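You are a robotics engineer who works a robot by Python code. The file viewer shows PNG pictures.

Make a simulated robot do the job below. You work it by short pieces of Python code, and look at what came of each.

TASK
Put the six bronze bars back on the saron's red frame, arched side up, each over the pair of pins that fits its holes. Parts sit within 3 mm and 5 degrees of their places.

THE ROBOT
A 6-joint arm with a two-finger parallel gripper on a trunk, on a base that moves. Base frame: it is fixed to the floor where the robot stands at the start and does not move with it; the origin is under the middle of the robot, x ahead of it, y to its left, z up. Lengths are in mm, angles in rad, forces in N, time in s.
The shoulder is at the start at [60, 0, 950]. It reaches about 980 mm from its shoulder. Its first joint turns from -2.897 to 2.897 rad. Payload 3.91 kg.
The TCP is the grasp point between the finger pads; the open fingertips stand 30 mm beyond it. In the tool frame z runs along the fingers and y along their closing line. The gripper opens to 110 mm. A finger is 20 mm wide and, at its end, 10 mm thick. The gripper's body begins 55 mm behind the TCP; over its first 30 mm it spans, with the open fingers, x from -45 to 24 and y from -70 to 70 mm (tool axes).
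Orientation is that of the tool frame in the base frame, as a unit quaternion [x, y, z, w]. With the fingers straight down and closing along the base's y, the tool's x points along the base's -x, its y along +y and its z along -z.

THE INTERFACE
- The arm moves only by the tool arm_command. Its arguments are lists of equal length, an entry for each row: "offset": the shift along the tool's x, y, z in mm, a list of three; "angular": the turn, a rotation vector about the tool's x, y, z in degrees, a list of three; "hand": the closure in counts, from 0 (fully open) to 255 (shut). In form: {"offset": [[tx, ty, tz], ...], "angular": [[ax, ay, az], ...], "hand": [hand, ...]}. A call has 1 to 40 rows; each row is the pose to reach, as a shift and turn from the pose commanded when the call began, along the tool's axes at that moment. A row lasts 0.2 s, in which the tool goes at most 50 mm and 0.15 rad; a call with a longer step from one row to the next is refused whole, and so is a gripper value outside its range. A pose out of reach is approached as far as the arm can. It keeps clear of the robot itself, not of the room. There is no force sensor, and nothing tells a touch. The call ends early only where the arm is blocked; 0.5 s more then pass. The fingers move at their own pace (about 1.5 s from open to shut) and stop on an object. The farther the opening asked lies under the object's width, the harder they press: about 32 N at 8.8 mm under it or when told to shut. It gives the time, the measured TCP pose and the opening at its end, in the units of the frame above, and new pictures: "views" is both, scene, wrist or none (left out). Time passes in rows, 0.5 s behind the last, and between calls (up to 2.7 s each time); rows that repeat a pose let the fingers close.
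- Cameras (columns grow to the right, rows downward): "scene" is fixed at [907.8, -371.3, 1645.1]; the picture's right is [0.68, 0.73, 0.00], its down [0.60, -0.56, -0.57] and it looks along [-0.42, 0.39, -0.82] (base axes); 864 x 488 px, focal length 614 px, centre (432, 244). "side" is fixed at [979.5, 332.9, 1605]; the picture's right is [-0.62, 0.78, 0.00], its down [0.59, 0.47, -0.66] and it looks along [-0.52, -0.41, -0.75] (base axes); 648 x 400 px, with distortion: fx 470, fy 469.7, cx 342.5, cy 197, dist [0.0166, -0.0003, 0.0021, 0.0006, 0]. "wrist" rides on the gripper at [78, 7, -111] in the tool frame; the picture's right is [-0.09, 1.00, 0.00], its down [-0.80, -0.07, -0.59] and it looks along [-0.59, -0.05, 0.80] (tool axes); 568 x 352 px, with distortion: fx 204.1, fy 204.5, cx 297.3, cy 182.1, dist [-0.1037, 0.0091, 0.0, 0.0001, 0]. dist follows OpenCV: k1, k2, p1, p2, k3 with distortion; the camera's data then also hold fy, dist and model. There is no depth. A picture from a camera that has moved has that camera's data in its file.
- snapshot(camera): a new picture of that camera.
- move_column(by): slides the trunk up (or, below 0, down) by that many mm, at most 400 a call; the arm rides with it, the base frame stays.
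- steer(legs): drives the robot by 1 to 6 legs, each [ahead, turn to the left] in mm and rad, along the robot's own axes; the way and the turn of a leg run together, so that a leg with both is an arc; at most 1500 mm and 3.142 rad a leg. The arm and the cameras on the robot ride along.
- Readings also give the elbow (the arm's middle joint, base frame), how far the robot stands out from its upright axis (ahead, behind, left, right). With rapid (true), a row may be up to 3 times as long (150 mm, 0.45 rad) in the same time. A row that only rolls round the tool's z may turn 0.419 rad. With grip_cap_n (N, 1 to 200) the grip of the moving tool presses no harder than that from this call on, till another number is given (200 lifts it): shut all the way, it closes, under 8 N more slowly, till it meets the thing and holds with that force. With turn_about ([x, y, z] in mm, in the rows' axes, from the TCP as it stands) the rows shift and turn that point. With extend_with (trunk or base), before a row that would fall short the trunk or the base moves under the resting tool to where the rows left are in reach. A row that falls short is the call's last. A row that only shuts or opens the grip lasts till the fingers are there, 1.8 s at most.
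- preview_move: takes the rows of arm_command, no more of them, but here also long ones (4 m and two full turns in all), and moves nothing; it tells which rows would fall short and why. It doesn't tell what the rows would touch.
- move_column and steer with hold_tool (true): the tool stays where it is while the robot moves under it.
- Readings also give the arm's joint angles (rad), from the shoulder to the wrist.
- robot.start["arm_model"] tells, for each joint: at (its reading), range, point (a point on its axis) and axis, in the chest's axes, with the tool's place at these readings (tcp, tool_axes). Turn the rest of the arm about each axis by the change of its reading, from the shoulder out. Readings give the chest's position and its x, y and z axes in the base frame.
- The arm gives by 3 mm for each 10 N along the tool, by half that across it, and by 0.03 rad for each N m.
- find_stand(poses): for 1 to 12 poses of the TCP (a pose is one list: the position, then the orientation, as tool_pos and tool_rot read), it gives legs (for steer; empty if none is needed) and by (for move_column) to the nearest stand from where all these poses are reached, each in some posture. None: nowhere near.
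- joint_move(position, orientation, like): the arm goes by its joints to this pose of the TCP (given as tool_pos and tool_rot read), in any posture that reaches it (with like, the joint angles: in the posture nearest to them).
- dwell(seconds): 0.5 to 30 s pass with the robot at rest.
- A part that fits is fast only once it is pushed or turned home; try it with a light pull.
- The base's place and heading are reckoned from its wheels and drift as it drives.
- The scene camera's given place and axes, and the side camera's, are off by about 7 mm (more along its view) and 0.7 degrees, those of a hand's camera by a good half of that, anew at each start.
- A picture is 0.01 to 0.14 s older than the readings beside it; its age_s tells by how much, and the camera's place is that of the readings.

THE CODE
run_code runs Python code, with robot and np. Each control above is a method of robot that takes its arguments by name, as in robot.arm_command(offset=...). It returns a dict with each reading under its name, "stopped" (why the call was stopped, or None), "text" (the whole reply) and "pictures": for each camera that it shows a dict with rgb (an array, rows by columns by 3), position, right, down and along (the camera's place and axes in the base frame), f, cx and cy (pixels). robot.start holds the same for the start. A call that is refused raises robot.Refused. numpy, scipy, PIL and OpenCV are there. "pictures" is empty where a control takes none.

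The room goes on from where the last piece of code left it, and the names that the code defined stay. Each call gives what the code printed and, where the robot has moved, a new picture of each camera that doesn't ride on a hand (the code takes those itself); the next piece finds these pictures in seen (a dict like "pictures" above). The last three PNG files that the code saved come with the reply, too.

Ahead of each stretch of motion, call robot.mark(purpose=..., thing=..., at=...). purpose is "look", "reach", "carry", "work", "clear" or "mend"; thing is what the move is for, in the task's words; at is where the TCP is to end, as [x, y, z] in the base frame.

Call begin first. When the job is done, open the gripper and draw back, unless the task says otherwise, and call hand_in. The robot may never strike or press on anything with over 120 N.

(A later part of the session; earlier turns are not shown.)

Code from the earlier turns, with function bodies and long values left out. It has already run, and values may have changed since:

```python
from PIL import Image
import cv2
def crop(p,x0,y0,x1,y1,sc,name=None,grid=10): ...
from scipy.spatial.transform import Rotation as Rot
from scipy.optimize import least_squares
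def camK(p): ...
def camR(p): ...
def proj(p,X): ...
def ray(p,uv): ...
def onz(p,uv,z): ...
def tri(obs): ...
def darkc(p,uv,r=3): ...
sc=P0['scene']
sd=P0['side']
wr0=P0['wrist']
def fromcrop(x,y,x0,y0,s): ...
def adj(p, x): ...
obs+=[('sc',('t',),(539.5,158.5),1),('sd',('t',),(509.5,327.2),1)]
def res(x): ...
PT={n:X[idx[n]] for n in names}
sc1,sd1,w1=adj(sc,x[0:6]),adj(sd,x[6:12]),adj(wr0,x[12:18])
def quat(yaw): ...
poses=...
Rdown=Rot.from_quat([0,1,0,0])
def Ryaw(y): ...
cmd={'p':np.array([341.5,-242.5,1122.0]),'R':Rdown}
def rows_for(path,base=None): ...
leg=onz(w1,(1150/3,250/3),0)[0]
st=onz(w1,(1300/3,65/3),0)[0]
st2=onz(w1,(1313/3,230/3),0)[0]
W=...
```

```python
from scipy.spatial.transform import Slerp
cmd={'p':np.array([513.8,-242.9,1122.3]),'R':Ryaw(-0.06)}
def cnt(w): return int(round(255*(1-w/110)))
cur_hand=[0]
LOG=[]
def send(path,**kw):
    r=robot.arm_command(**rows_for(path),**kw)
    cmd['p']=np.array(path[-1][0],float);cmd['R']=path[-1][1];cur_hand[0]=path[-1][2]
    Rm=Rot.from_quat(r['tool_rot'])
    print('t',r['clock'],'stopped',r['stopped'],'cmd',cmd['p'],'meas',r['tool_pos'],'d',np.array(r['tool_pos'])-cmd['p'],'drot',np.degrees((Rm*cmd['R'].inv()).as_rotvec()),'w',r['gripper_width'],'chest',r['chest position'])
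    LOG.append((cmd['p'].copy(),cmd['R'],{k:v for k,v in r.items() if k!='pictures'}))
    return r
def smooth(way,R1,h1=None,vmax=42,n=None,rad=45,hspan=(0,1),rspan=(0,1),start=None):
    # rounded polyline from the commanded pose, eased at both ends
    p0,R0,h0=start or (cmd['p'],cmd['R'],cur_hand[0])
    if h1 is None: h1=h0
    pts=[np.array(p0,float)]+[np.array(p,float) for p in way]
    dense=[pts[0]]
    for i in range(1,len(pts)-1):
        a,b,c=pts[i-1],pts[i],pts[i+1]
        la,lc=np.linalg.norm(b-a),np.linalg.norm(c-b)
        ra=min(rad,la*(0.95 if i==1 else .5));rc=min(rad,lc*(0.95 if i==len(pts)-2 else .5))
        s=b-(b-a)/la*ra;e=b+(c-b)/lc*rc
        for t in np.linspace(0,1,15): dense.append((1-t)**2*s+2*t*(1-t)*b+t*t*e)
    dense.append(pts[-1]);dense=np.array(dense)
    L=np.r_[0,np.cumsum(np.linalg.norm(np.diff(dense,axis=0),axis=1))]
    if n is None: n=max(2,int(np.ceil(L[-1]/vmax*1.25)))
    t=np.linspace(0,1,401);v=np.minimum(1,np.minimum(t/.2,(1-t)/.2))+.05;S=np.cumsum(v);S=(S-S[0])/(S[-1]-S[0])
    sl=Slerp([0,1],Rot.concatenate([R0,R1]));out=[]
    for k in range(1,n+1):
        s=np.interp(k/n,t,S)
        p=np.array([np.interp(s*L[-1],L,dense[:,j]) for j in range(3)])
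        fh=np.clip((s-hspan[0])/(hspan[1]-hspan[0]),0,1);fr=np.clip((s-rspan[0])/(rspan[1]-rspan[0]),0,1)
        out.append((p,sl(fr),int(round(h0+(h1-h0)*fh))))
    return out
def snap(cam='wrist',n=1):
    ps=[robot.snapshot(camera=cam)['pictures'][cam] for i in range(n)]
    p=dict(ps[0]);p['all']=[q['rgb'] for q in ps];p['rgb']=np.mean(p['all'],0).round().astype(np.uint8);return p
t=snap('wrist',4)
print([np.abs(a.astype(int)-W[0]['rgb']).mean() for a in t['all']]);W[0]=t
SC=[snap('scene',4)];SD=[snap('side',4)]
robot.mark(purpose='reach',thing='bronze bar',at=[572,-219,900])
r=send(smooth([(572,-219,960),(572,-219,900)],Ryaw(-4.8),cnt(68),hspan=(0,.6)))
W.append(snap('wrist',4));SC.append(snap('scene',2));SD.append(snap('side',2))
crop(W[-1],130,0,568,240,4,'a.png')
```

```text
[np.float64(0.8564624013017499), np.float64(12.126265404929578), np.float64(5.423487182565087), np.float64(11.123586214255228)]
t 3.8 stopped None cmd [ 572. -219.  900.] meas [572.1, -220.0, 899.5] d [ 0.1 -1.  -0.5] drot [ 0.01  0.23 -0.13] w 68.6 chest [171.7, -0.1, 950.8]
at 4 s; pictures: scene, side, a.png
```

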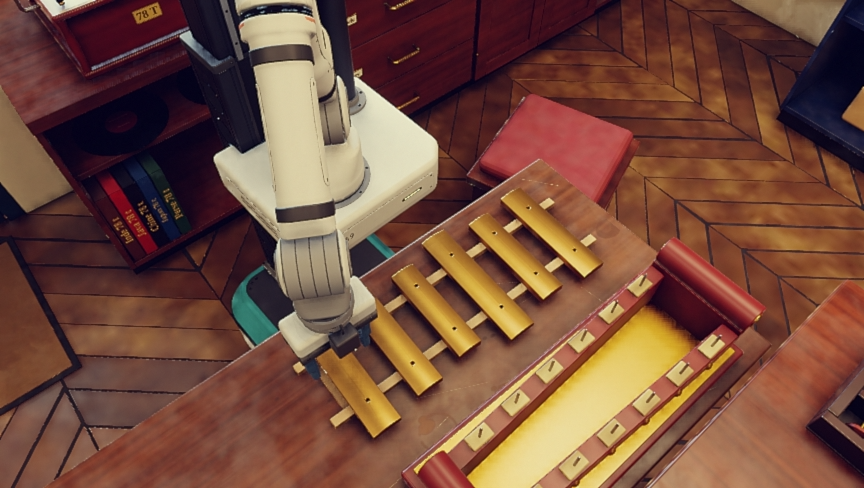

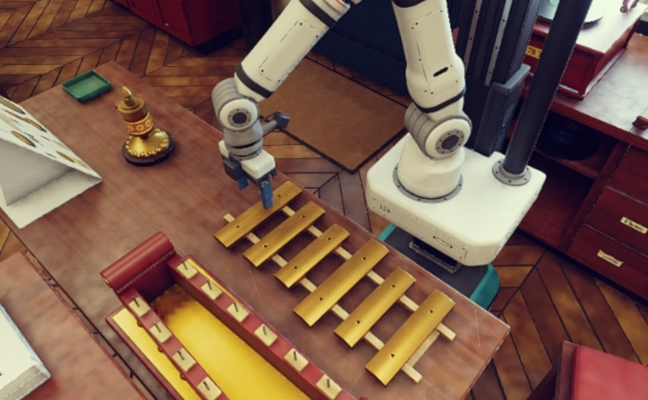

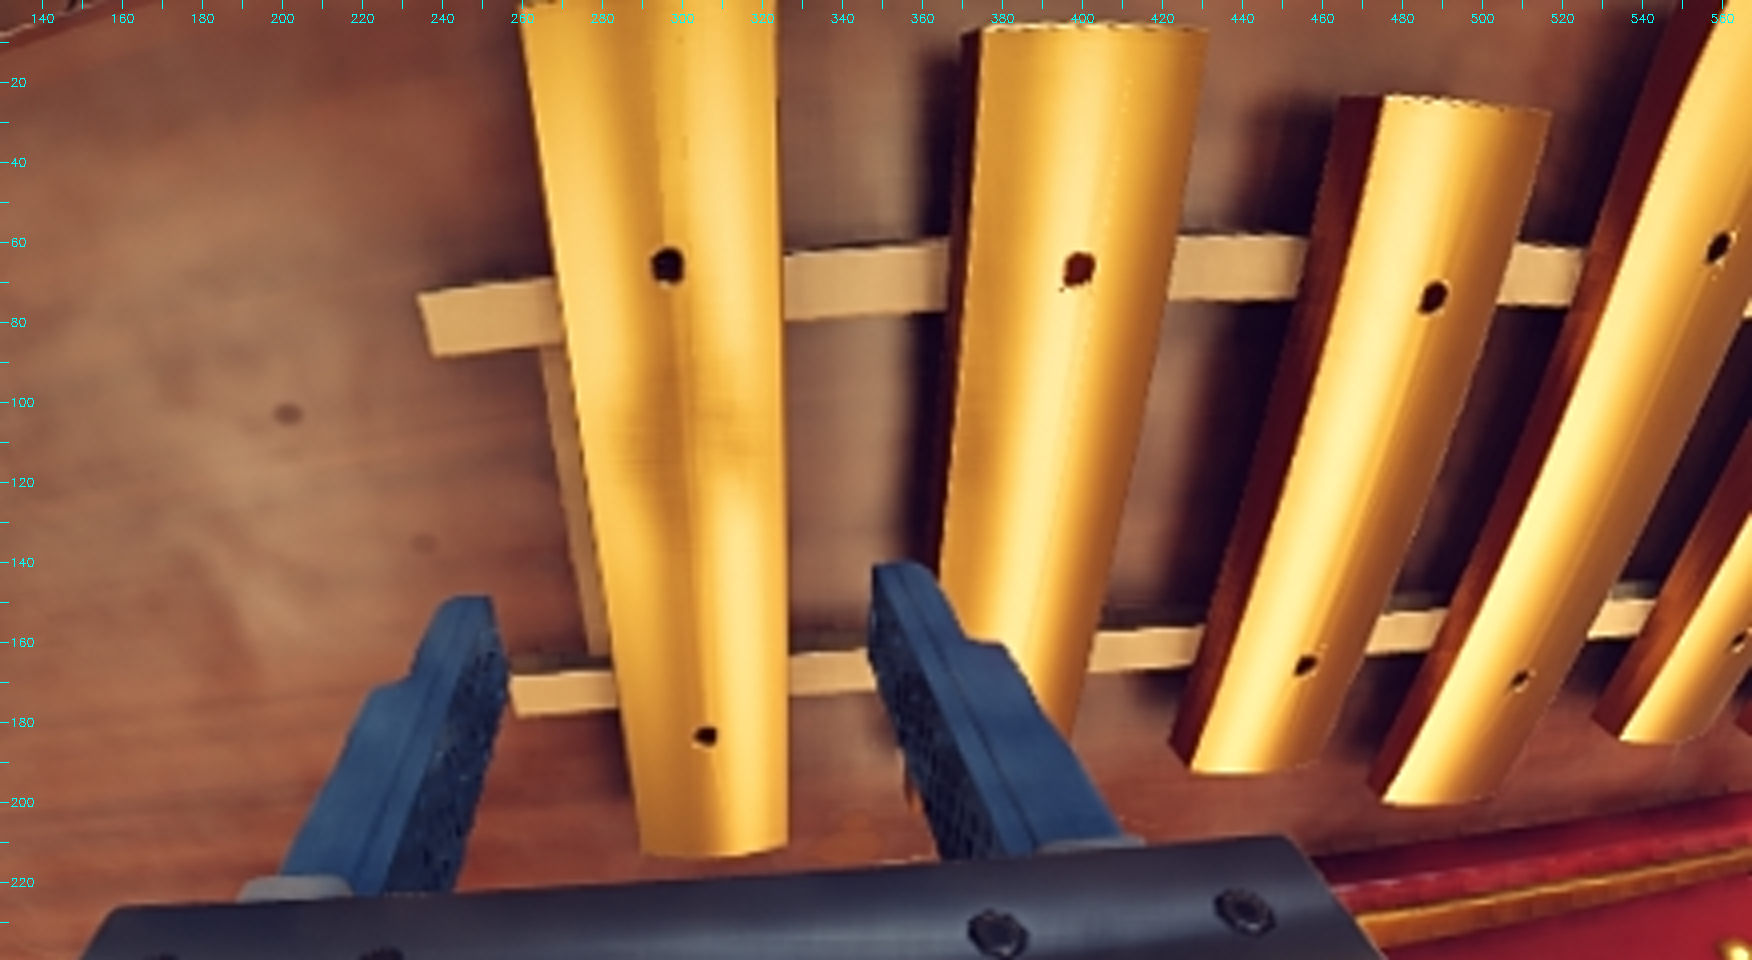

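```python
def holec(p,uv,r=7,ret=False):
    g=p['rgb'][...,:2].astype(float).mean(2)
    u,v=int(round(uv[0])),int(round(uv[1]))
    for it in range(2):
        w=g[v-r:v+r+1,u-r:u+r+1]
        ring=np.r_[w[0],w[-1],w[:,0],w[:,-1]];bg=np.percentile(ring,40);dk=np.sort(w.ravel())[:3].mean()
        A=np.clip(((bg-w)/(bg-dk)-.2)/.6,0,1)
        n,lab=cv2.connectedComponents((A>0).astype(np.uint8),connectivity=4)
        j,i=np.unravel_index(w.argmin(),w.shape);A=A*(lab==lab[j,i])
        yy,xx=np.mgrid[-r:r+1,-r:r+1]
        c=np.array([u+(A*xx).sum()/A.sum(),v+(A*yy).sum()/A.sum()])
        u,v=int(round(c[0])),int(round(c[1]))
    return (c,A.sum()) if ret else c
def tiles(items,r=12,s=12,cols=6,name='t.png'):
    T=[]
    for it in items:
        p,uv=it[0],it[1]
        im=cv2.copyMakeBorder(p['rgb'],40,40,40,40,cv2.BORDER_CONSTANT)
        u,v=int(round(uv[0])),int(round(uv[1]))
        u=np.clip(u,-20,p['rgb'].shape[1]+20);v=np.clip(v,-20,p['rgb'].shape[0]+20)
        b=cv2.resize(im[v-r+40:v+r+41,u-r+40:u+r+41],None,fx=s,fy=s,interpolation=cv2.INTER_CUBIC)
        for q,col in zip([uv]+list(it[3:]),[(0,255,255),(0,255,0),(255,0,255),(255,255,255)]):
            X,Y=int((q[0]-u+r+.5)*s),int((q[1]-v+r+.5)*s)
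            cv2.drawMarker(b,(X,Y),col,cv2.MARKER_CROSS,11,1)
        cv2.putText(b,str(it[2]) if len(it)>2 else '',(3,14),cv2.FONT_HERSHEY_SIMPLEX,.5,(255,255,255),1)
        b[-1]=255;b[:,-1]=255;T.append(b)
    while len(T)%cols: T.append(np.zeros_like(T[0]))
    Image.fromarray(np.vstack([np.hstack(T[i:i+cols]) for i in range(0,len(T),cols)])).save(name)
g0={(0,0):(314.5,84.5),(0,1):(312,141.5),(1,0):(358,88.5),(1,1):(350.5,139.5),(2,0):(399.5,93),(3,0):(440,88),(3,1):(421,143.5),(4,0):(474.5,96.5),(4,1):(456,140.5),(5,0):(506,97),(5,1):(484.5,143.5)}
g1={(0,0):(296.5,66),(0,1):(306,183.5),(1,0):(399,66.5),(2,0):(488,74),(2,1):(456,165.5),(3,0):(559,61),(3,1):(509.5,169.5)}
HW=[{k:holec(W[0],v,4) for k,v in g0.items()},{k:holec(W[1],v,7 if k[1]==0 else 5) for k,v in g1.items()}]
tiles([(W[i],v,(i,k)) for i in range(2) for k,v in HW[i].items()],name='a.png')
crop(W[1],195,130,425,230,8,'b.png',grid=5)
crop(W[0],170,125,470,235,6,'c.png',grid=5)
```

```text
at 4 s; pictures: a.png, b.png, c.png
```

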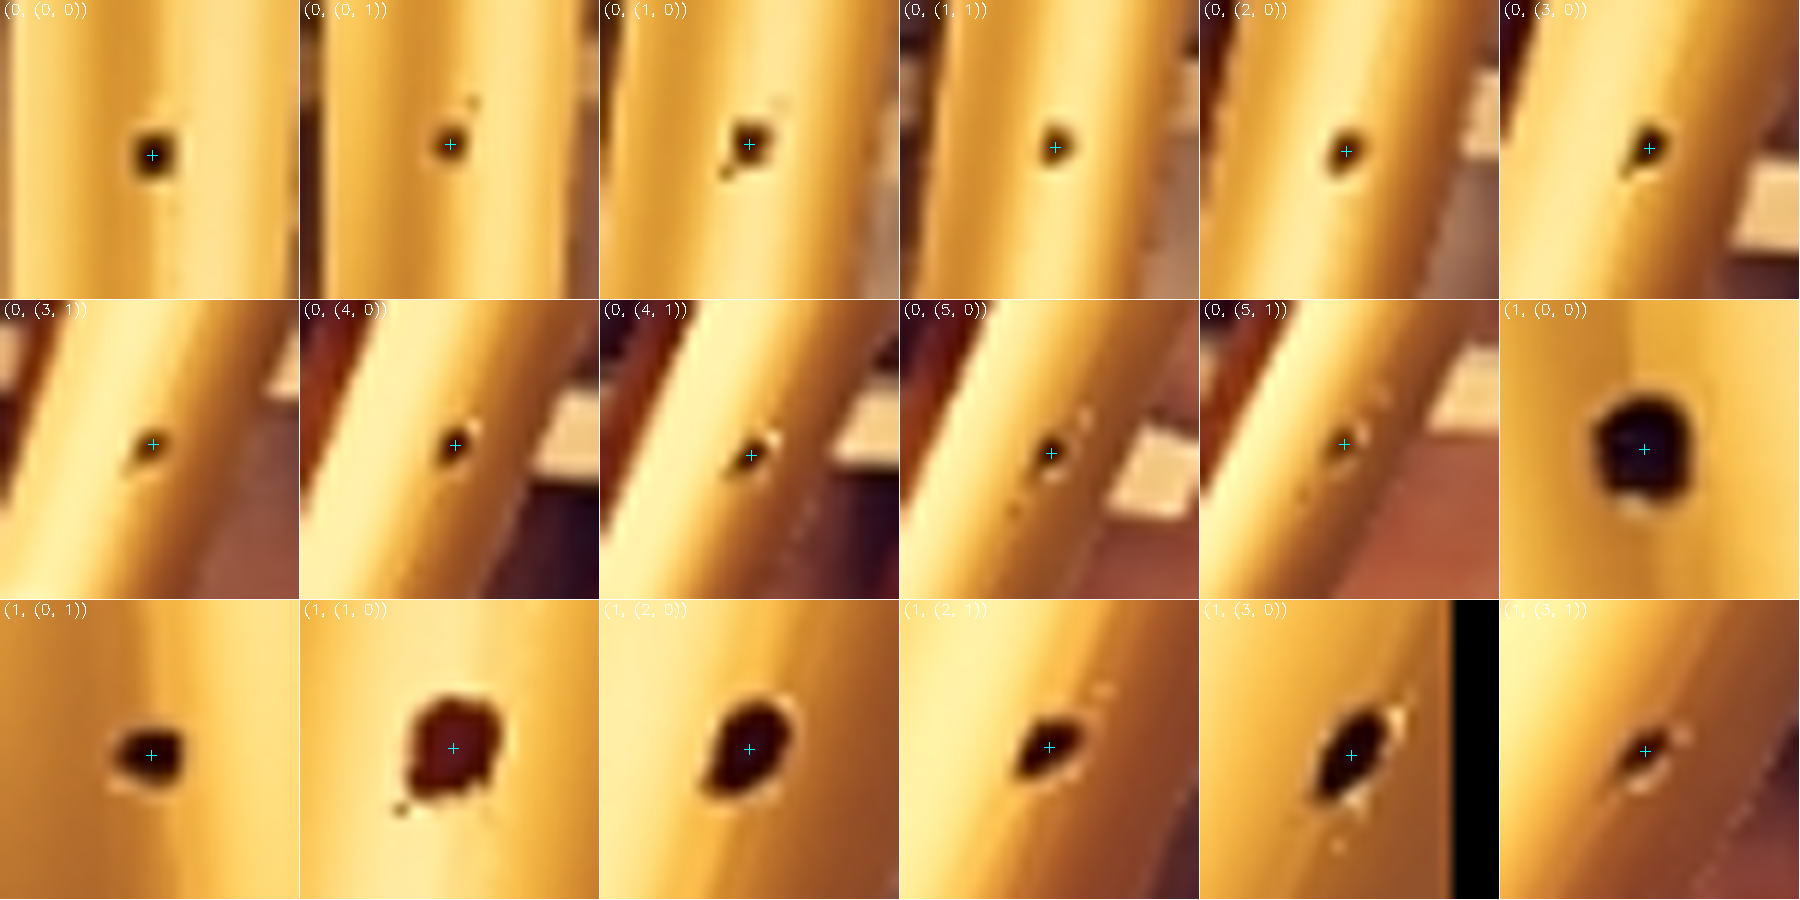

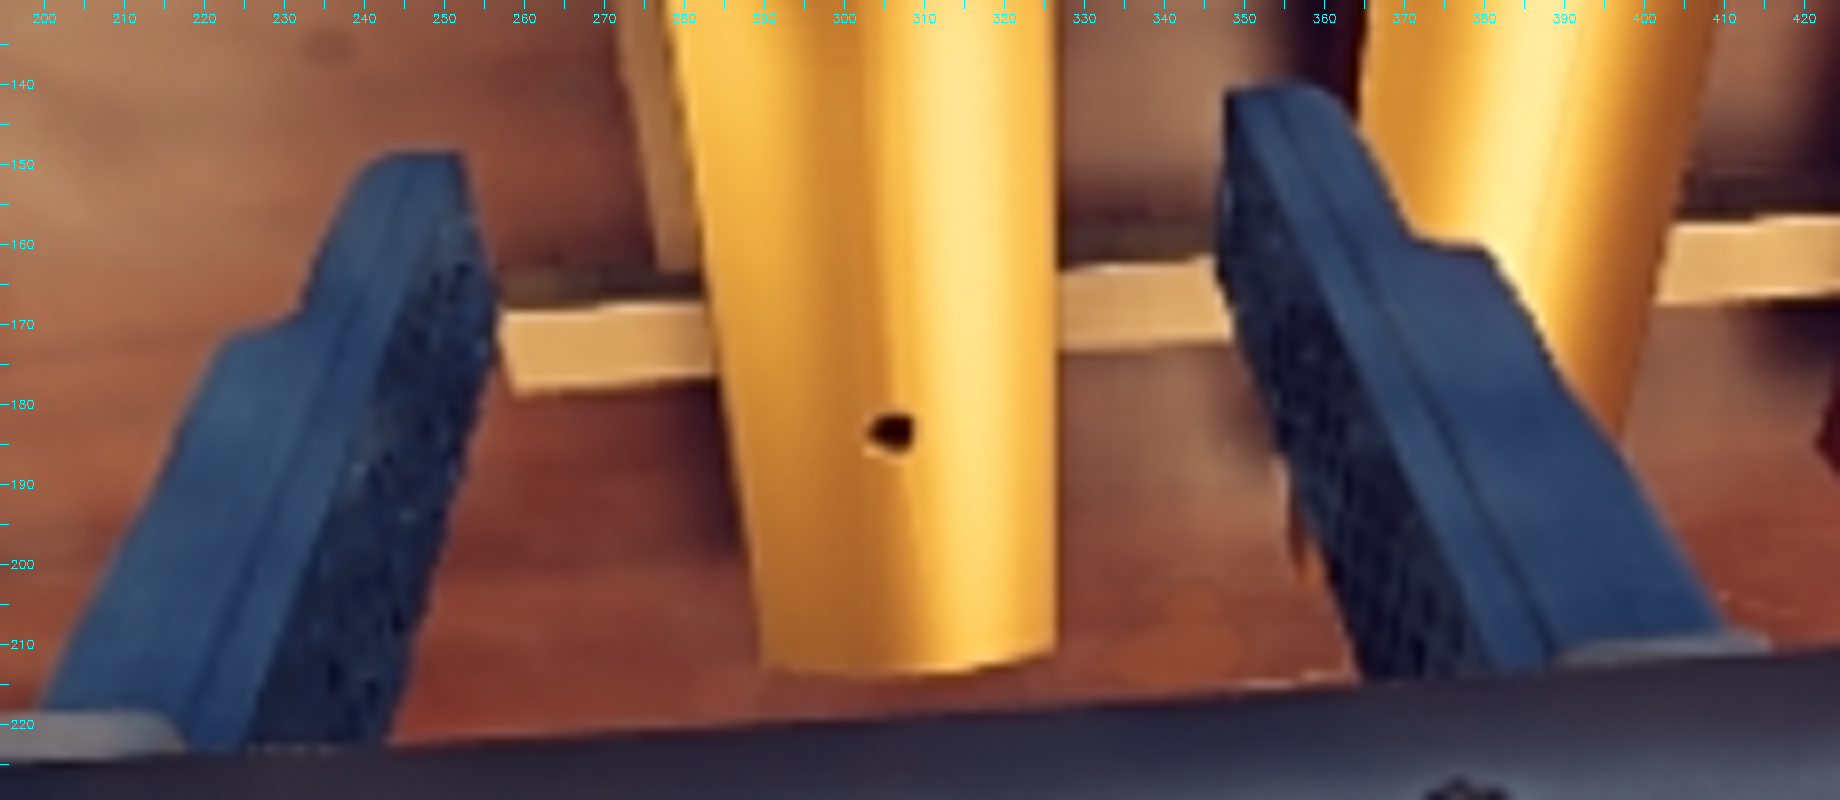

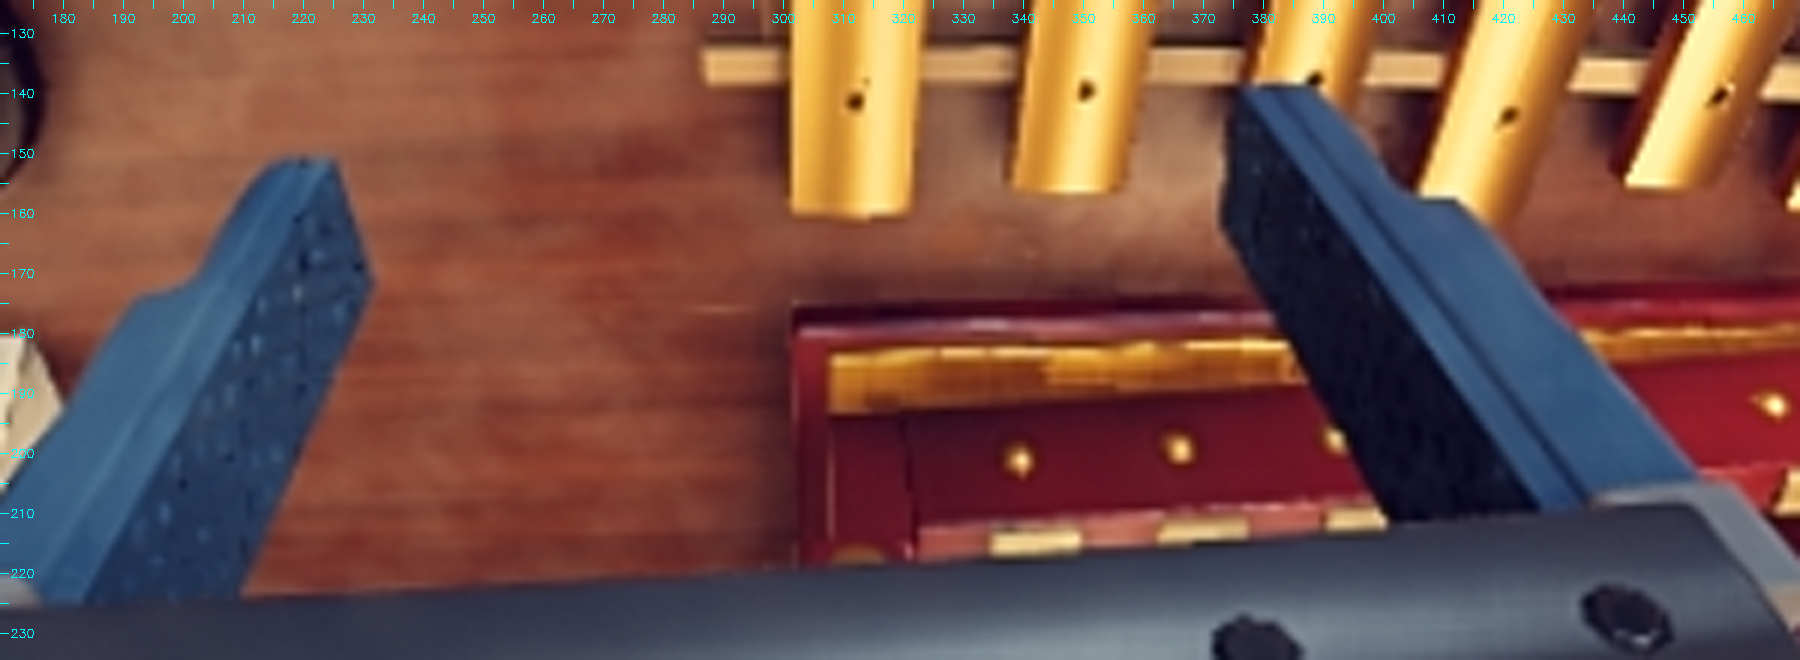

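```python
np.set_printoptions(precision=4,suppress=True,linewidth=160)
for p,tp,tq in [(wr0,[341.5,-242.8,1121.5],[0.0,1.0,-0.001,0.0]),(W[0],[514.1,-243.1,1122.7],[0.001,1.0,-0.001,0.0]),(W[1],r['tool_pos'],r['tool_rot'])]:
    Rt=Rot.from_quat(tq).as_matrix()
    print(p['position'],(p['position']-tp)@Rt, (camR(p)@Rt).ravel())
print(r['text'])
print(robot.snapshot(camera='wrist')['text'])
np.set_printoptions(precision=2,suppress=True,linewidth=160)
```

```text
[ 264.6 -234.8 1233.3] [  76.9       7.7764 -111.8158] [-0.0881  0.9961 -0.0024 -0.8006 -0.0722 -0.5949 -0.5927 -0.0504  0.8038]
[ 436.3 -234.1 1233.6] [  77.8176    8.6226 -110.9176] [-0.0866  0.9962 -0.0012 -0.8018 -0.0704 -0.5935 -0.5913 -0.0505  0.8048]
[ 494.9 -206.8 1011.5] [  78.4957    6.4984 -111.6883] [-0.0883  0.9961 -0.0027 -0.8014 -0.0727 -0.5936 -0.5915 -0.0503  0.8047]
clock: 3.8
tool_pos: [572.1, -220.0, 899.5]
tool_rot: [0.043, 0.999, 0.0, -0.002]
gripper_width: 68.6
joint angles: [0.571, 0.192, 0.0, 2.15, -0.002, 0.805, -0.485]
elbow: [326.3, -60.4, 1334.9]
joints allow a turn about the tool's z of: [3.491, -2.443]
trunk travel left (down, up): [-375.0, 235.0]
robot x, y, heading: [172.0, 0.2, -0.001]
stands out: [460.0, 260.0, 263.0, 277.0]
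chest position: [171.7, -0.1, 950.8]
chest axes: [[1.0, -0.0011, 0.0], [0.0011, 1.0, -0.0001], [0.0, 0.0001, 1.0]]
taken
at 4 s; pictures: none, as the robot has not moved
```

```python
M0R=np.array([[-0.0877,0.9961,-0.002],[-0.8013,-0.0718,-0.594],[-0.5918,-0.0504,0.8044]]);U,S_,Vt=np.linalg.svd(M0R);M0R=U@Vt
M0p=np.array([77.8,7.3,-111.3])
def toolcam(he):  # wrist camera in the tool frame
    q={k:W[0][k] for k in('f','fy','cx','cy','dist')};q['position']=M0p;q['right'],q['down'],q['along']=M0R
    return adj(q,he)
def worldcam(tc,p,R):
    q=dict(tc);q['position']=p+R@tc['position']
    q['right'],q['down'],q['along']=camR(tc)@R.T;return q
def toolpose(w,rd):
    Rc=Rot.from_matrix(camR(w).T@M0R);Rr=Rot.from_quat(rd['tool_rot'])
    R=Rot.concatenate([Rc,Rr]).mean(weights=[2,1]).as_matrix()
    return (w['position']-R@M0p+np.array(rd['tool_pos']))/2,R
TP=[toolpose(W[0],{'tool_pos':[514.1,-243.1,1122.7],'tool_rot':[0.001,1.0,-0.001,0.0]}),toolpose(W[1],r)]
OBS=[o for o in obs if o[0]!='w']
for i in range(2):
    for k,v in HW[i].items(): OBS.append((i,('h',)+k,v,.3))
fc=fromcrop
OBS+=[(0,('r',0),fc(427,421,200,0,5),.6),(0,('r',1),fc(428,459,200,0,5),.6),(0,('r',4),fc(435,664,200,0,5),.6),(0,('r',5),fc(437,695,200,0,5),.6),(0,('r',2),fc(1602,484,200,0,5),.7),(0,('r',3),fc(1588,517,200,0,5),.7),(0,('r',6),fc(1502,684,200,0,5),.7),(0,('r',7),fc(1491,714,200,0,5),.7),
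 (1,('r',0),fc(416,294,130,0,4),.6),(1,('r',1),fc(433,357,130,0,4),.6),(1,('r',5),fc(513,393,195,130,8),.6)]
for (i,j),(x_,y_) in {(0,0):(514,283),(0,1):(646,284),(0,2):(609,801),(0,3):(509,802),(1,0):(746,317),(1,1):(865,321),(1,2):(786,783),(1,3):(694,783),(2,0):(970,354),(2,1):(1072,362),(3,0):(1179,294),(4,0):(1358,372),(4,3):(1204,778),(5,0):(1528,369),(5,3):(1338,797)}.items():
    OBS.append((0,('c',i,j),fc(x_,y_,200,0,5),.7))
for (i,j),(x_,y_) in {(0,2):(787,846),(0,3):(640,852),(1,0):(982,28),(1,1):(1209,27),(2,0):(1384,95),(2,1):(1552,113),(2,3):(1191,767),(3,3):(1382,799),(4,3):(1617,737)}.items():
    OBS.append((1,('c',i,j),fc(x_,y_,130,0,4),.7))
FING=[(fc(461,152,195,130,8),(10,-34.3,30)),(fc(500,308,195,130,8),(-10,-34.3,30)),(fc(1226,90,195,130,8),(10,34.3,30)),(fc(1214,256,195,130,8),(-10,34.3,30)),
      (fc(334,158,170,125,6),(10,-54.9,30)),(fc(375,284,170,125,6),(-10,-54.9,30)),(fc(1234,86,170,125,6),(10,54.9,30)),(fc(1219,218,170,125,6),(-10,54.9,30))]
print(proj(toolcam(np.zeros(6)),[f[1] for f in FING])-np.array([f[0] for f in FING]))
def BA(OBS,extra=None,x0=None):
    names=sorted({o[1] for o in OBS},key=str); idx={n:i for i,n in enumerate(names)};nw=len(TP)
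    groups={}
    for o in OBS: groups.setdefault(o[0],[]).append(o)
    G={k:(np.array([idx[o[1]] for o in oo]),np.array([o[2] for o in oo]),np.array([o[3] for o in oo])[:,None]) for k,oo in groups.items()}
    def unpack(x):
        tc=toolcam(x[12:18]);c={'sc':adj(sc,x[0:6]),'sd':adj(sd,x[6:12])};tp=[]
        for i in range(nw):
            d=x[18+6*i:24+6*i];p=TP[i][0]+d[:3];R=Rot.from_rotvec(d[3:]).as_matrix()@TP[i][1];tp.append((p,R));c[i]=worldcam(tc,p,R)
        return tc,c,tp,x[18+6*nw:].reshape(-1,3)
    def res(x):
        tc,c,tp,X=unpack(x);r=[]
        for k,(ii,uv,sg) in G.items(): r.append(((proj(c[k],X[ii])-uv)/sg).ravel())
        r.append(((proj(tc,[f[1] for f in FING])-np.array([f[0] for f in FING]))/1.0).ravel())
        s=np.array([5,5,8,.008,.008,.008]); r+=[x[0:6]/s,x[6:12]/s,x[12:18]/np.array([2.5,2.5,4,.005,.005,.005])]
        r.append((x[18:18+6*nw].reshape(-1,6)/[.45,.45,.45,.0015,.0015,.0015]).ravel())
        for grp in ([n for n in names if n[0]=='r'],[n for n in names if n[0] in('pn','pf') and n[2]==0],[n for n in names if n[0] in('pn','pf') and n[2]==1]):
            z=X[[idx[n] for n in grp],2]; r.append((z-z.mean())/.2)
        for i in range(6):
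            r.append([(X[idx[('h',i,0)],2]-X[idx[('h',i,1)],2])/.2])
            z=X[[idx[('c',i,j)] for j in range(4)],2]; r.append((z-z.mean())/.5)
        if extra: r.append(extra(X,idx,tc,c,tp))
        return np.concatenate(r)
    X0=np.array([PT[n] for n in names])
    sol=least_squares(res,np.r_[np.zeros(18+6*nw),X0.ravel()],x_scale=np.r_[np.tile([1,1,1,.001,.001,.001],3+nw),np.ones(X0.size)],loss='soft_l1',f_scale=2)
    tc,c,tp,X=unpack(sol.x);x=sol.x
    sd_=np.sqrt(np.diag(np.linalg.inv(sol.jac.T@sol.jac)))
    print('cost',sol.cost,len(sol.fun)-len(x))
    for k in range(3+nw): print(k,x[6*k:6*k+3],np.degrees(x[6*k+3:6*k+6]),'+-',sd_[6*k:6*k+3],np.degrees(sd_[6*k+3:6*k+6]))
    for k,(ii,uv,sg) in G.items(): print(k,'rms',np.sqrt(((proj(c[k],X[ii])-uv)**2).mean()).round(2),end='; ')
    print('\nfinger',(proj(tc,[f[1] for f in FING])-np.array([f[0] for f in FING])).ravel())
    print('pt sd',sd_[18+6*nw:].reshape(-1,3)[idx[('h',0,0)]],sd_[18+6*nw:].reshape(-1,3)[idx[('pn',4,0)]])
    PT.update({n:X[idx[n]] for n in names})
    return tc,c,tp
def barinfo():
    for i in range(6):
        c=np.array([PT[('c',i,j)] for j in range(4)]);h0,h1=PT[('h',i,0)],PT[('h',i,1)];d=h1-h0
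        print(i,'ctr',c.mean(0),(h0+h1)/2,'w',np.linalg.norm(c[0]-c[1]).round(1),np.linalg.norm(c[2]-c[3]).round(1),'L',np.linalg.norm(c[0]-c[3]).round(1),np.linalg.norm(c[2]-c[1]).round(1),'sp',np.linalg.norm(d).round(1),np.degrees(np.arctan2(d[1],d[0])).round(2))
    print('rail',PT[('r',0)],PT[('r',7)],'table',PT[('t',)])
TC,CAM,TPf=BA(OBS);barinfo()
for n in sorted(PT,key=str):
    if n[0] in('pn','pf'): print(n,PT[n])
```

```text
[[-1.77 -1.52]
 [-1.41  0.75]
 [-7.76 -1.08]
 [-7.06  0.89]
 [-0.43 -1.47]
 [-0.43 -1.15]
 [-8.06 -1.06]
 [-8.18 -0.26]]
cost 41.83225036082136 241
0 [ 2.29  2.03 -8.22] [ 0.08 -0.33  0.5 ] +- [2.84 2.56 2.93] [0.15 0.18 0.16]
1 [ 1.9  -2.63 14.12] [-0.08  0.12 -0.7 ] +- [2.92 2.82 3.59] [0.15 0.17 0.17]
2 [-3.29 -1.77  8.06] [ 0.06  0.02 -0.13] +- [0.48 0.48 0.9 ] [0.13 0.14 0.16]
3 [-0.12 -0.11  0.  ] [-0.01  0.01 -0.02] +- [0.41 0.4  0.44] [0.08 0.08 0.07]
4 [ 0.13  0.12 -0.  ] [ 0.02 -0.02  0.01] +- [0.41 0.4  0.44] [0.08 0.08 0.07]
sc rms 0.19; sd rms 0.23; 0 rms 0.25; 1 rms 0.21; 
finger [ 0.15 -1.09  0.71  2.24 -0.85 -1.19 -0.64  1.92  0.08 -0.87  0.44  0.47  0.22 -1.29 -0.57  0.64]
pt sd [0.71 0.56 1.37] [1.82 1.58 1.39]
0 ctr [ 574.34 -217.75  820.22] [ 574.09 -218.    824.86] w 44.9 45.3 L 210.3 210.7 sp 115.8 -4.93
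1 ctr [ 581.31 -135.96  821.2 ] [ 581.25 -136.12  826.2 ] w 43.9 42.2 L 189.9 190.6 sp 104.8 -4.93
2 ctr [588.28 -54.31 823.15] [588.34 -54.29 827.78] w 41.6 40.2 L 170.0 170.1 sp 93.8 -4.97
3 ctr [594.97  27.47 818.66] [595.25  27.41 823.87] w 46.3 45.5 L 221.4 220.5 sp 121.1 -4.85
4 ctr [601.9  109.42 821.57] [602.3  109.07 826.9 ] w 42.0 42.0 L 181.1 180.2 sp 99.3 -4.99
5 ctr [609.27 190.74 820.19] [609.38 190.78 825.34] w 43.9 43.5 L 201.8 200.1 sp 110.2 -4.93
rail [ 512.92 -268.24  809.43] [670.82 241.14 809.42] table [478.57 319.08 795.82]
('pf', 1, 0) [ 887.02 -108.55  903.68]
('pf', 1, 1) [ 885.96 -108.02  934.85]
('pf', 2, 0) [893.37 -45.08 903.67]
('pf', 2, 1) [892.27 -44.45 934.84]
('pf', 3, 0) [899.71  19.25 903.66]
('pf', 3, 1) [898.8   19.45 934.86]
('pn', 0, 0) [ 786.86 -167.38  903.68]
('pn', 0, 1) [ 786.12 -166.4   934.84]
('pn', 1, 0) [ 787.74 -103.32  903.68]
('pn', 1, 1) [ 786.72 -102.38  934.83]
('pn', 2, 0) [788.72 -39.05 903.67]
('pn', 2, 1) [787.77 -38.48 934.86]
('pn', 3, 0) [789.21  24.95 903.66]
('pn', 3, 1) [788.31  25.64 934.85]
('pn', 4, 0) [790.52  89.78 903.66]
('pn', 4, 1) [789.16  89.75 934.86]
('pn', 5, 0) [791.14 153.8  903.67]
('pn', 5, 1) [790.11 153.58 934.84]
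at 4 s; pictures: none, as the robot has not moved
```

```python
def withrgb(c,p): q=dict(c);q['rgb']=p['rgb'];return q
def overlay(c,lines,box,s,name=None,pts=(),gain=1.0):
    x0,y0,x1,y1=box;im=np.clip(255*(c['rgb']/255.)**(1/gain),0,255).astype(np.uint8)
    big=crop(im,x0,y0,x1,y1,s,grid=5)
    f=lambda uv:tuple(int(v) for v in np.round(((uv[0]-x0+.5)*s*16,(uv[1]-y0+.5)*s*16)))
    for L in lines:
        L=np.array(L,float)
        D=np.concatenate([np.linspace(L[i],L[i+1],8) for i in range(len(L)-1)])
        uv=proj(c,D)
        for a,b in zip(uv[:-1],uv[1:]):
            if np.abs(np.r_[a,b]).max()<3000: cv2.line(big,f(a),f(b),(0,255,0),1,cv2.LINE_AA,4)
    for X in pts:
        uv=proj(c,X)[0]
        if np.abs(uv).max()<3000: cv2.circle(big,f(uv),3*16,(0,255,255),1,cv2.LINE_AA,4)
    if name: Image.fromarray(big).save(name)
    return big
def fingerlines(w,p=np.zeros(3),R=np.eye(3)):
    L=[]
    for s in(-1,1):
        a,b=s*w/2,s*(w/2+10)
        L.append([(10,a,30),(10,b,30),(-10,b,30),(-10,a,30),(10,a,30)])
        for x in(-10,10):
            L.append([(x,a,30),(x,a,-20)]);L.append([(x,b,30),(x,b,10)])
    return [np.array(l)@R.T+p for l in L]
a=overlay(withrgb(CAM['sc'],SC[1]),fingerlines(68.6,*TPf[1]),(295,315,385,395),10,gain=1.6)
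b=overlay(withrgb(CAM['sd'],SD[1]),fingerlines(68.6,*TPf[1]),(215,145,305,225),10,gain=1.6)
Image.fromarray(np.hstack([a,b])).save('a.png')
a=overlay(withrgb(CAM['sc'],SC[0]),fingerlines(109.7,*TPf[0]),(180,180,330,300),7,gain=1.6)
b=overlay(withrgb(CAM['sd'],SD[0]),fingerlines(109.7,*TPf[0]),(205,10,305,130),7,gain=1.6)
Image.fromarray(np.hstack([a,b])).save('b.png')
```

```text
at 4 s; pictures: a.png, b.png
```

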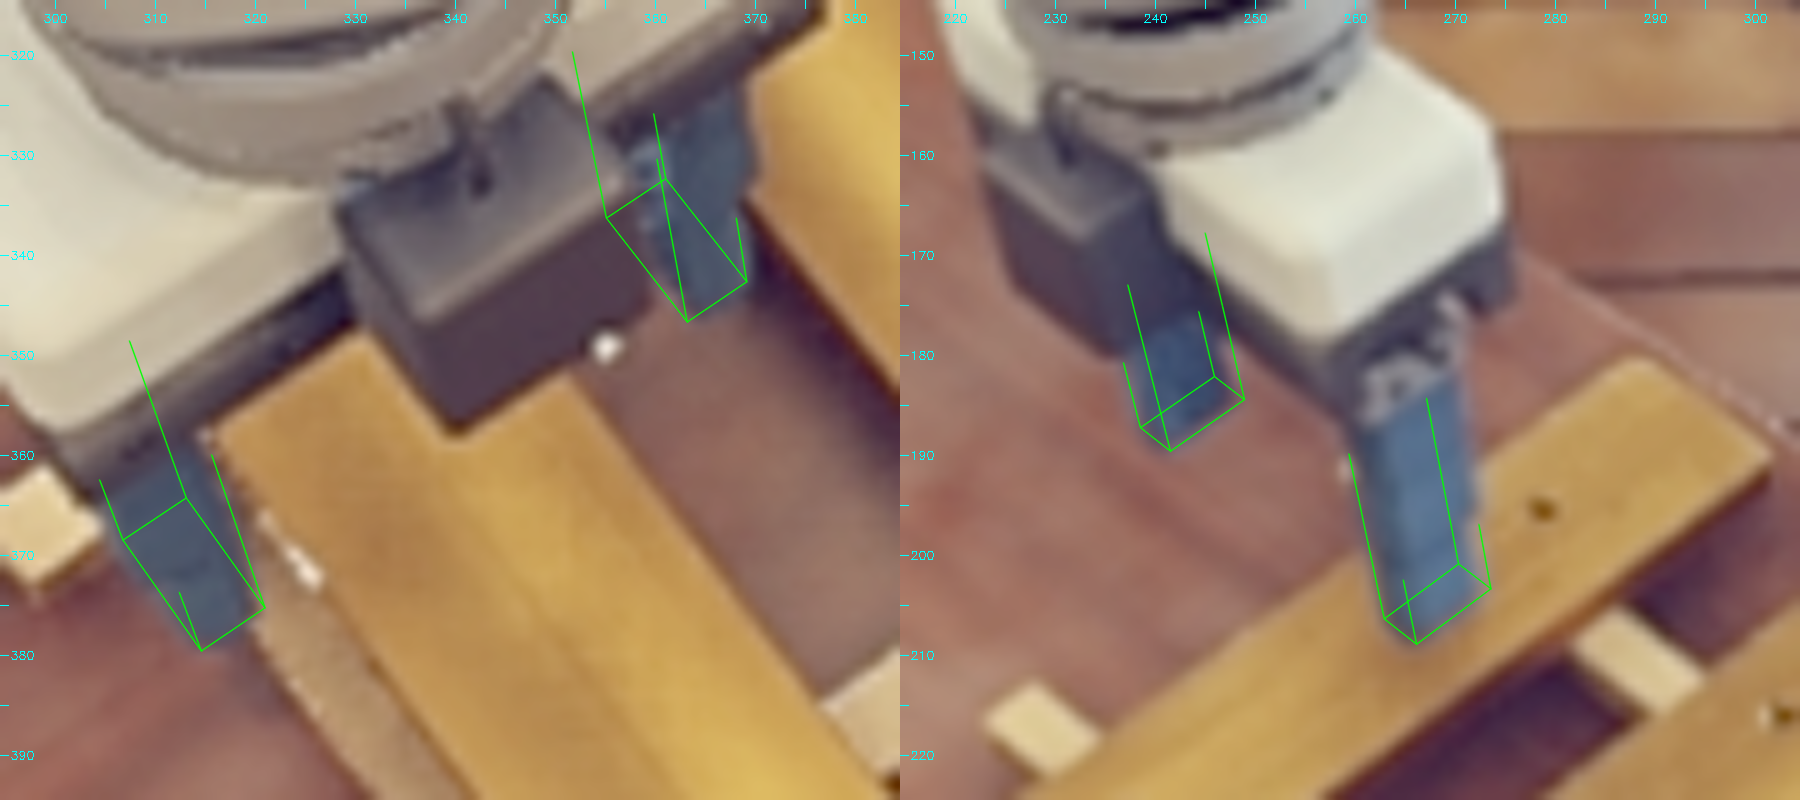

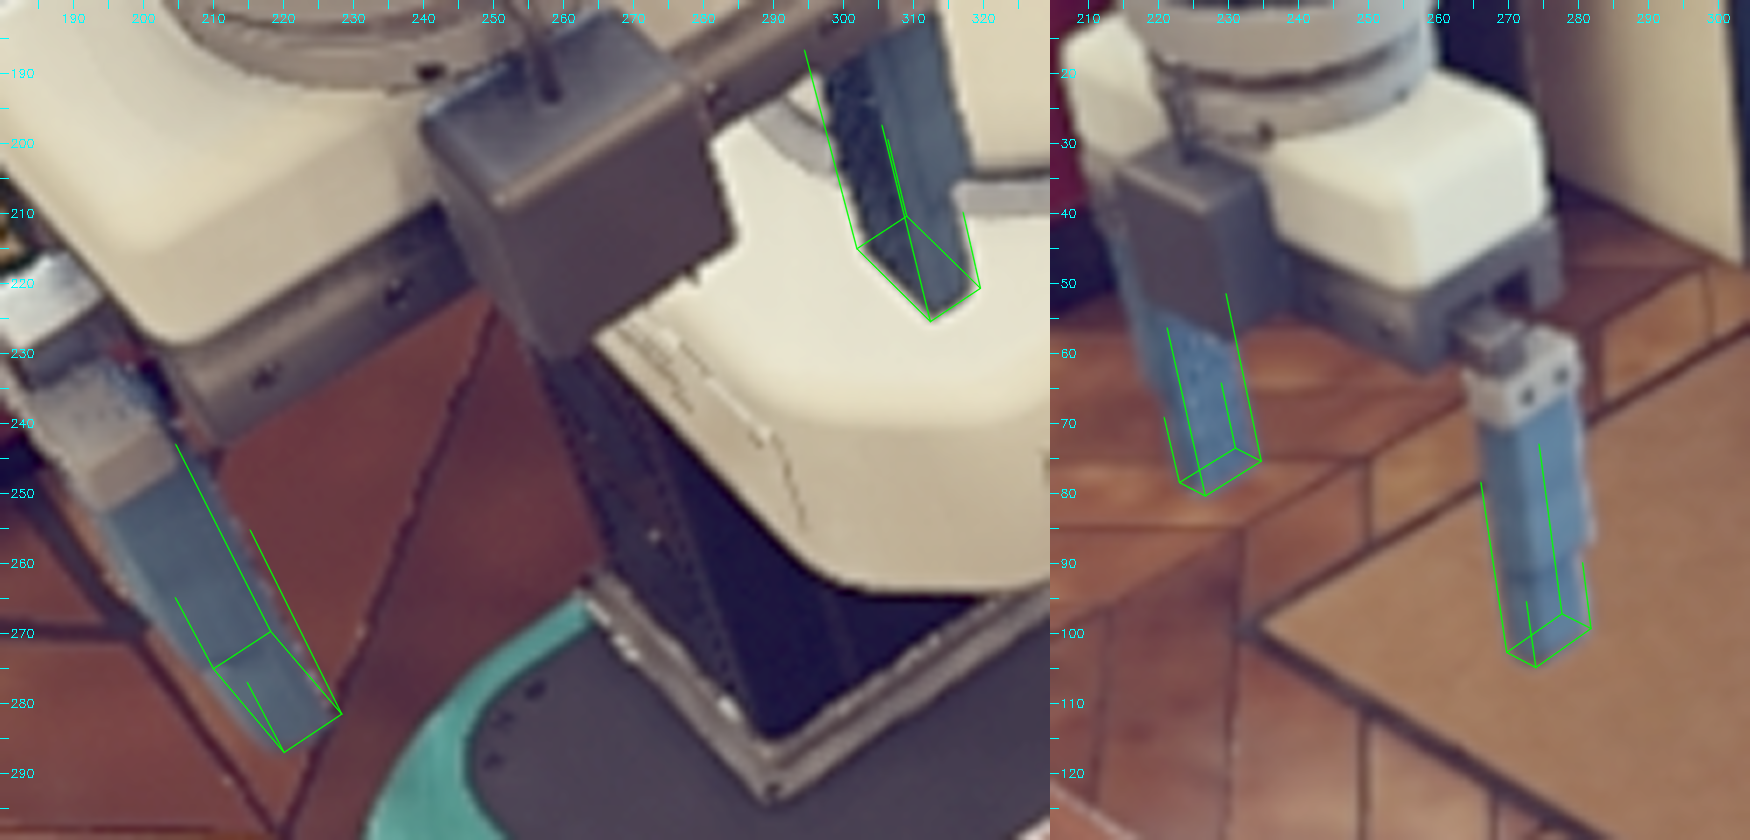

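```python
Rr=Rot.from_euler('z',-4.93,degrees=True)
o=PT[('r',0)]*[1,1,0]
loc=lambda X:Rr.inv().apply(X-o)
for z in (798,801,804,807,809.5):
    print(z,'sc',loc(onz(CAM['sc'],[fc(163,955,280,175,5),fc(308,1160,280,175,5)],z))[:,:2].ravel(),
      'w1',loc(onz(CAM[1],[fc(540,350,130,0,4),fc(660,262,195,130,8)],z))[:,:2].ravel(),
      'w0',loc(onz(CAM[0],[fc(486,470,200,0,5),fc(487,650,200,0,5)],z))[:,:2].ravel(),
      'sd +y piece',loc(onz(CAM['sd'],[fc(1440,985,200,170,6),fc(1278,1185,200,170,6),fc(1415,962,200,170,6),fc(1247,1160,200,170,6)],z))[:,:2].ravel())
print('bar0',loc(PT[('c',0,0)]),loc(PT[('c',0,1)]),'rail end',loc(PT[('r',2)]),'bar5',loc(PT[('c',5,1)]))
crop(W[1],225,55,305,190,10,'a.png',grid=5)
crop(SD[1],385,310,465,395,14,'b.png',grid=5)
crop(SC[0],285,340,365,435,14,'c.png',grid=5)
```

```text
798 sc [11.83 24.62 90.64 24.27] w1 [ 16.88  23.13 100.58  23.15] w0 [20.95 22.85 97.83 22.86] sd +y piece [ 12.91 497.23  94.07 498.39  11.96 487.5   94.33 487.51]
801 sc [13.23 24.28 91.76 23.93] w1 [16.35 23.62 98.82 23.64] w0 [20.27 22.85 96.61 22.86] sd +y piece [ 14.38 497.74  95.23 498.89  13.43 488.05  95.49 488.06]
804 sc [14.62 23.95 92.88 23.6 ] w1 [15.82 24.11 97.07 24.12] w0 [19.59 22.86 95.4  22.87] sd +y piece [ 15.85 498.25  96.39 499.4   14.9  488.59  96.66 488.61]
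807 sc [16.02 23.61 94.   23.26] w1 [15.28 24.6  95.32 24.61] w0 [18.91 22.86 94.18 22.87] sd +y piece [ 17.32 498.76  97.56 499.9   16.37 489.14  97.82 489.15]
809.5 sc [17.18 23.33 94.93 22.98] w1 [14.84 25.   93.85 25.02] w0 [18.35 22.86 93.16 22.87] sd +y piece [ 18.54 499.18  98.53 500.32  17.6  489.59  98.79 489.6 ]
bar0 [-48.61  33.57 820.19] [-48.19  78.51 820.27] rail end [ -0.07 520.97 809.42] bar5 [-43.44 487.63 820.31]
at 4 s; pictures: a.png, b.png, c.png
```

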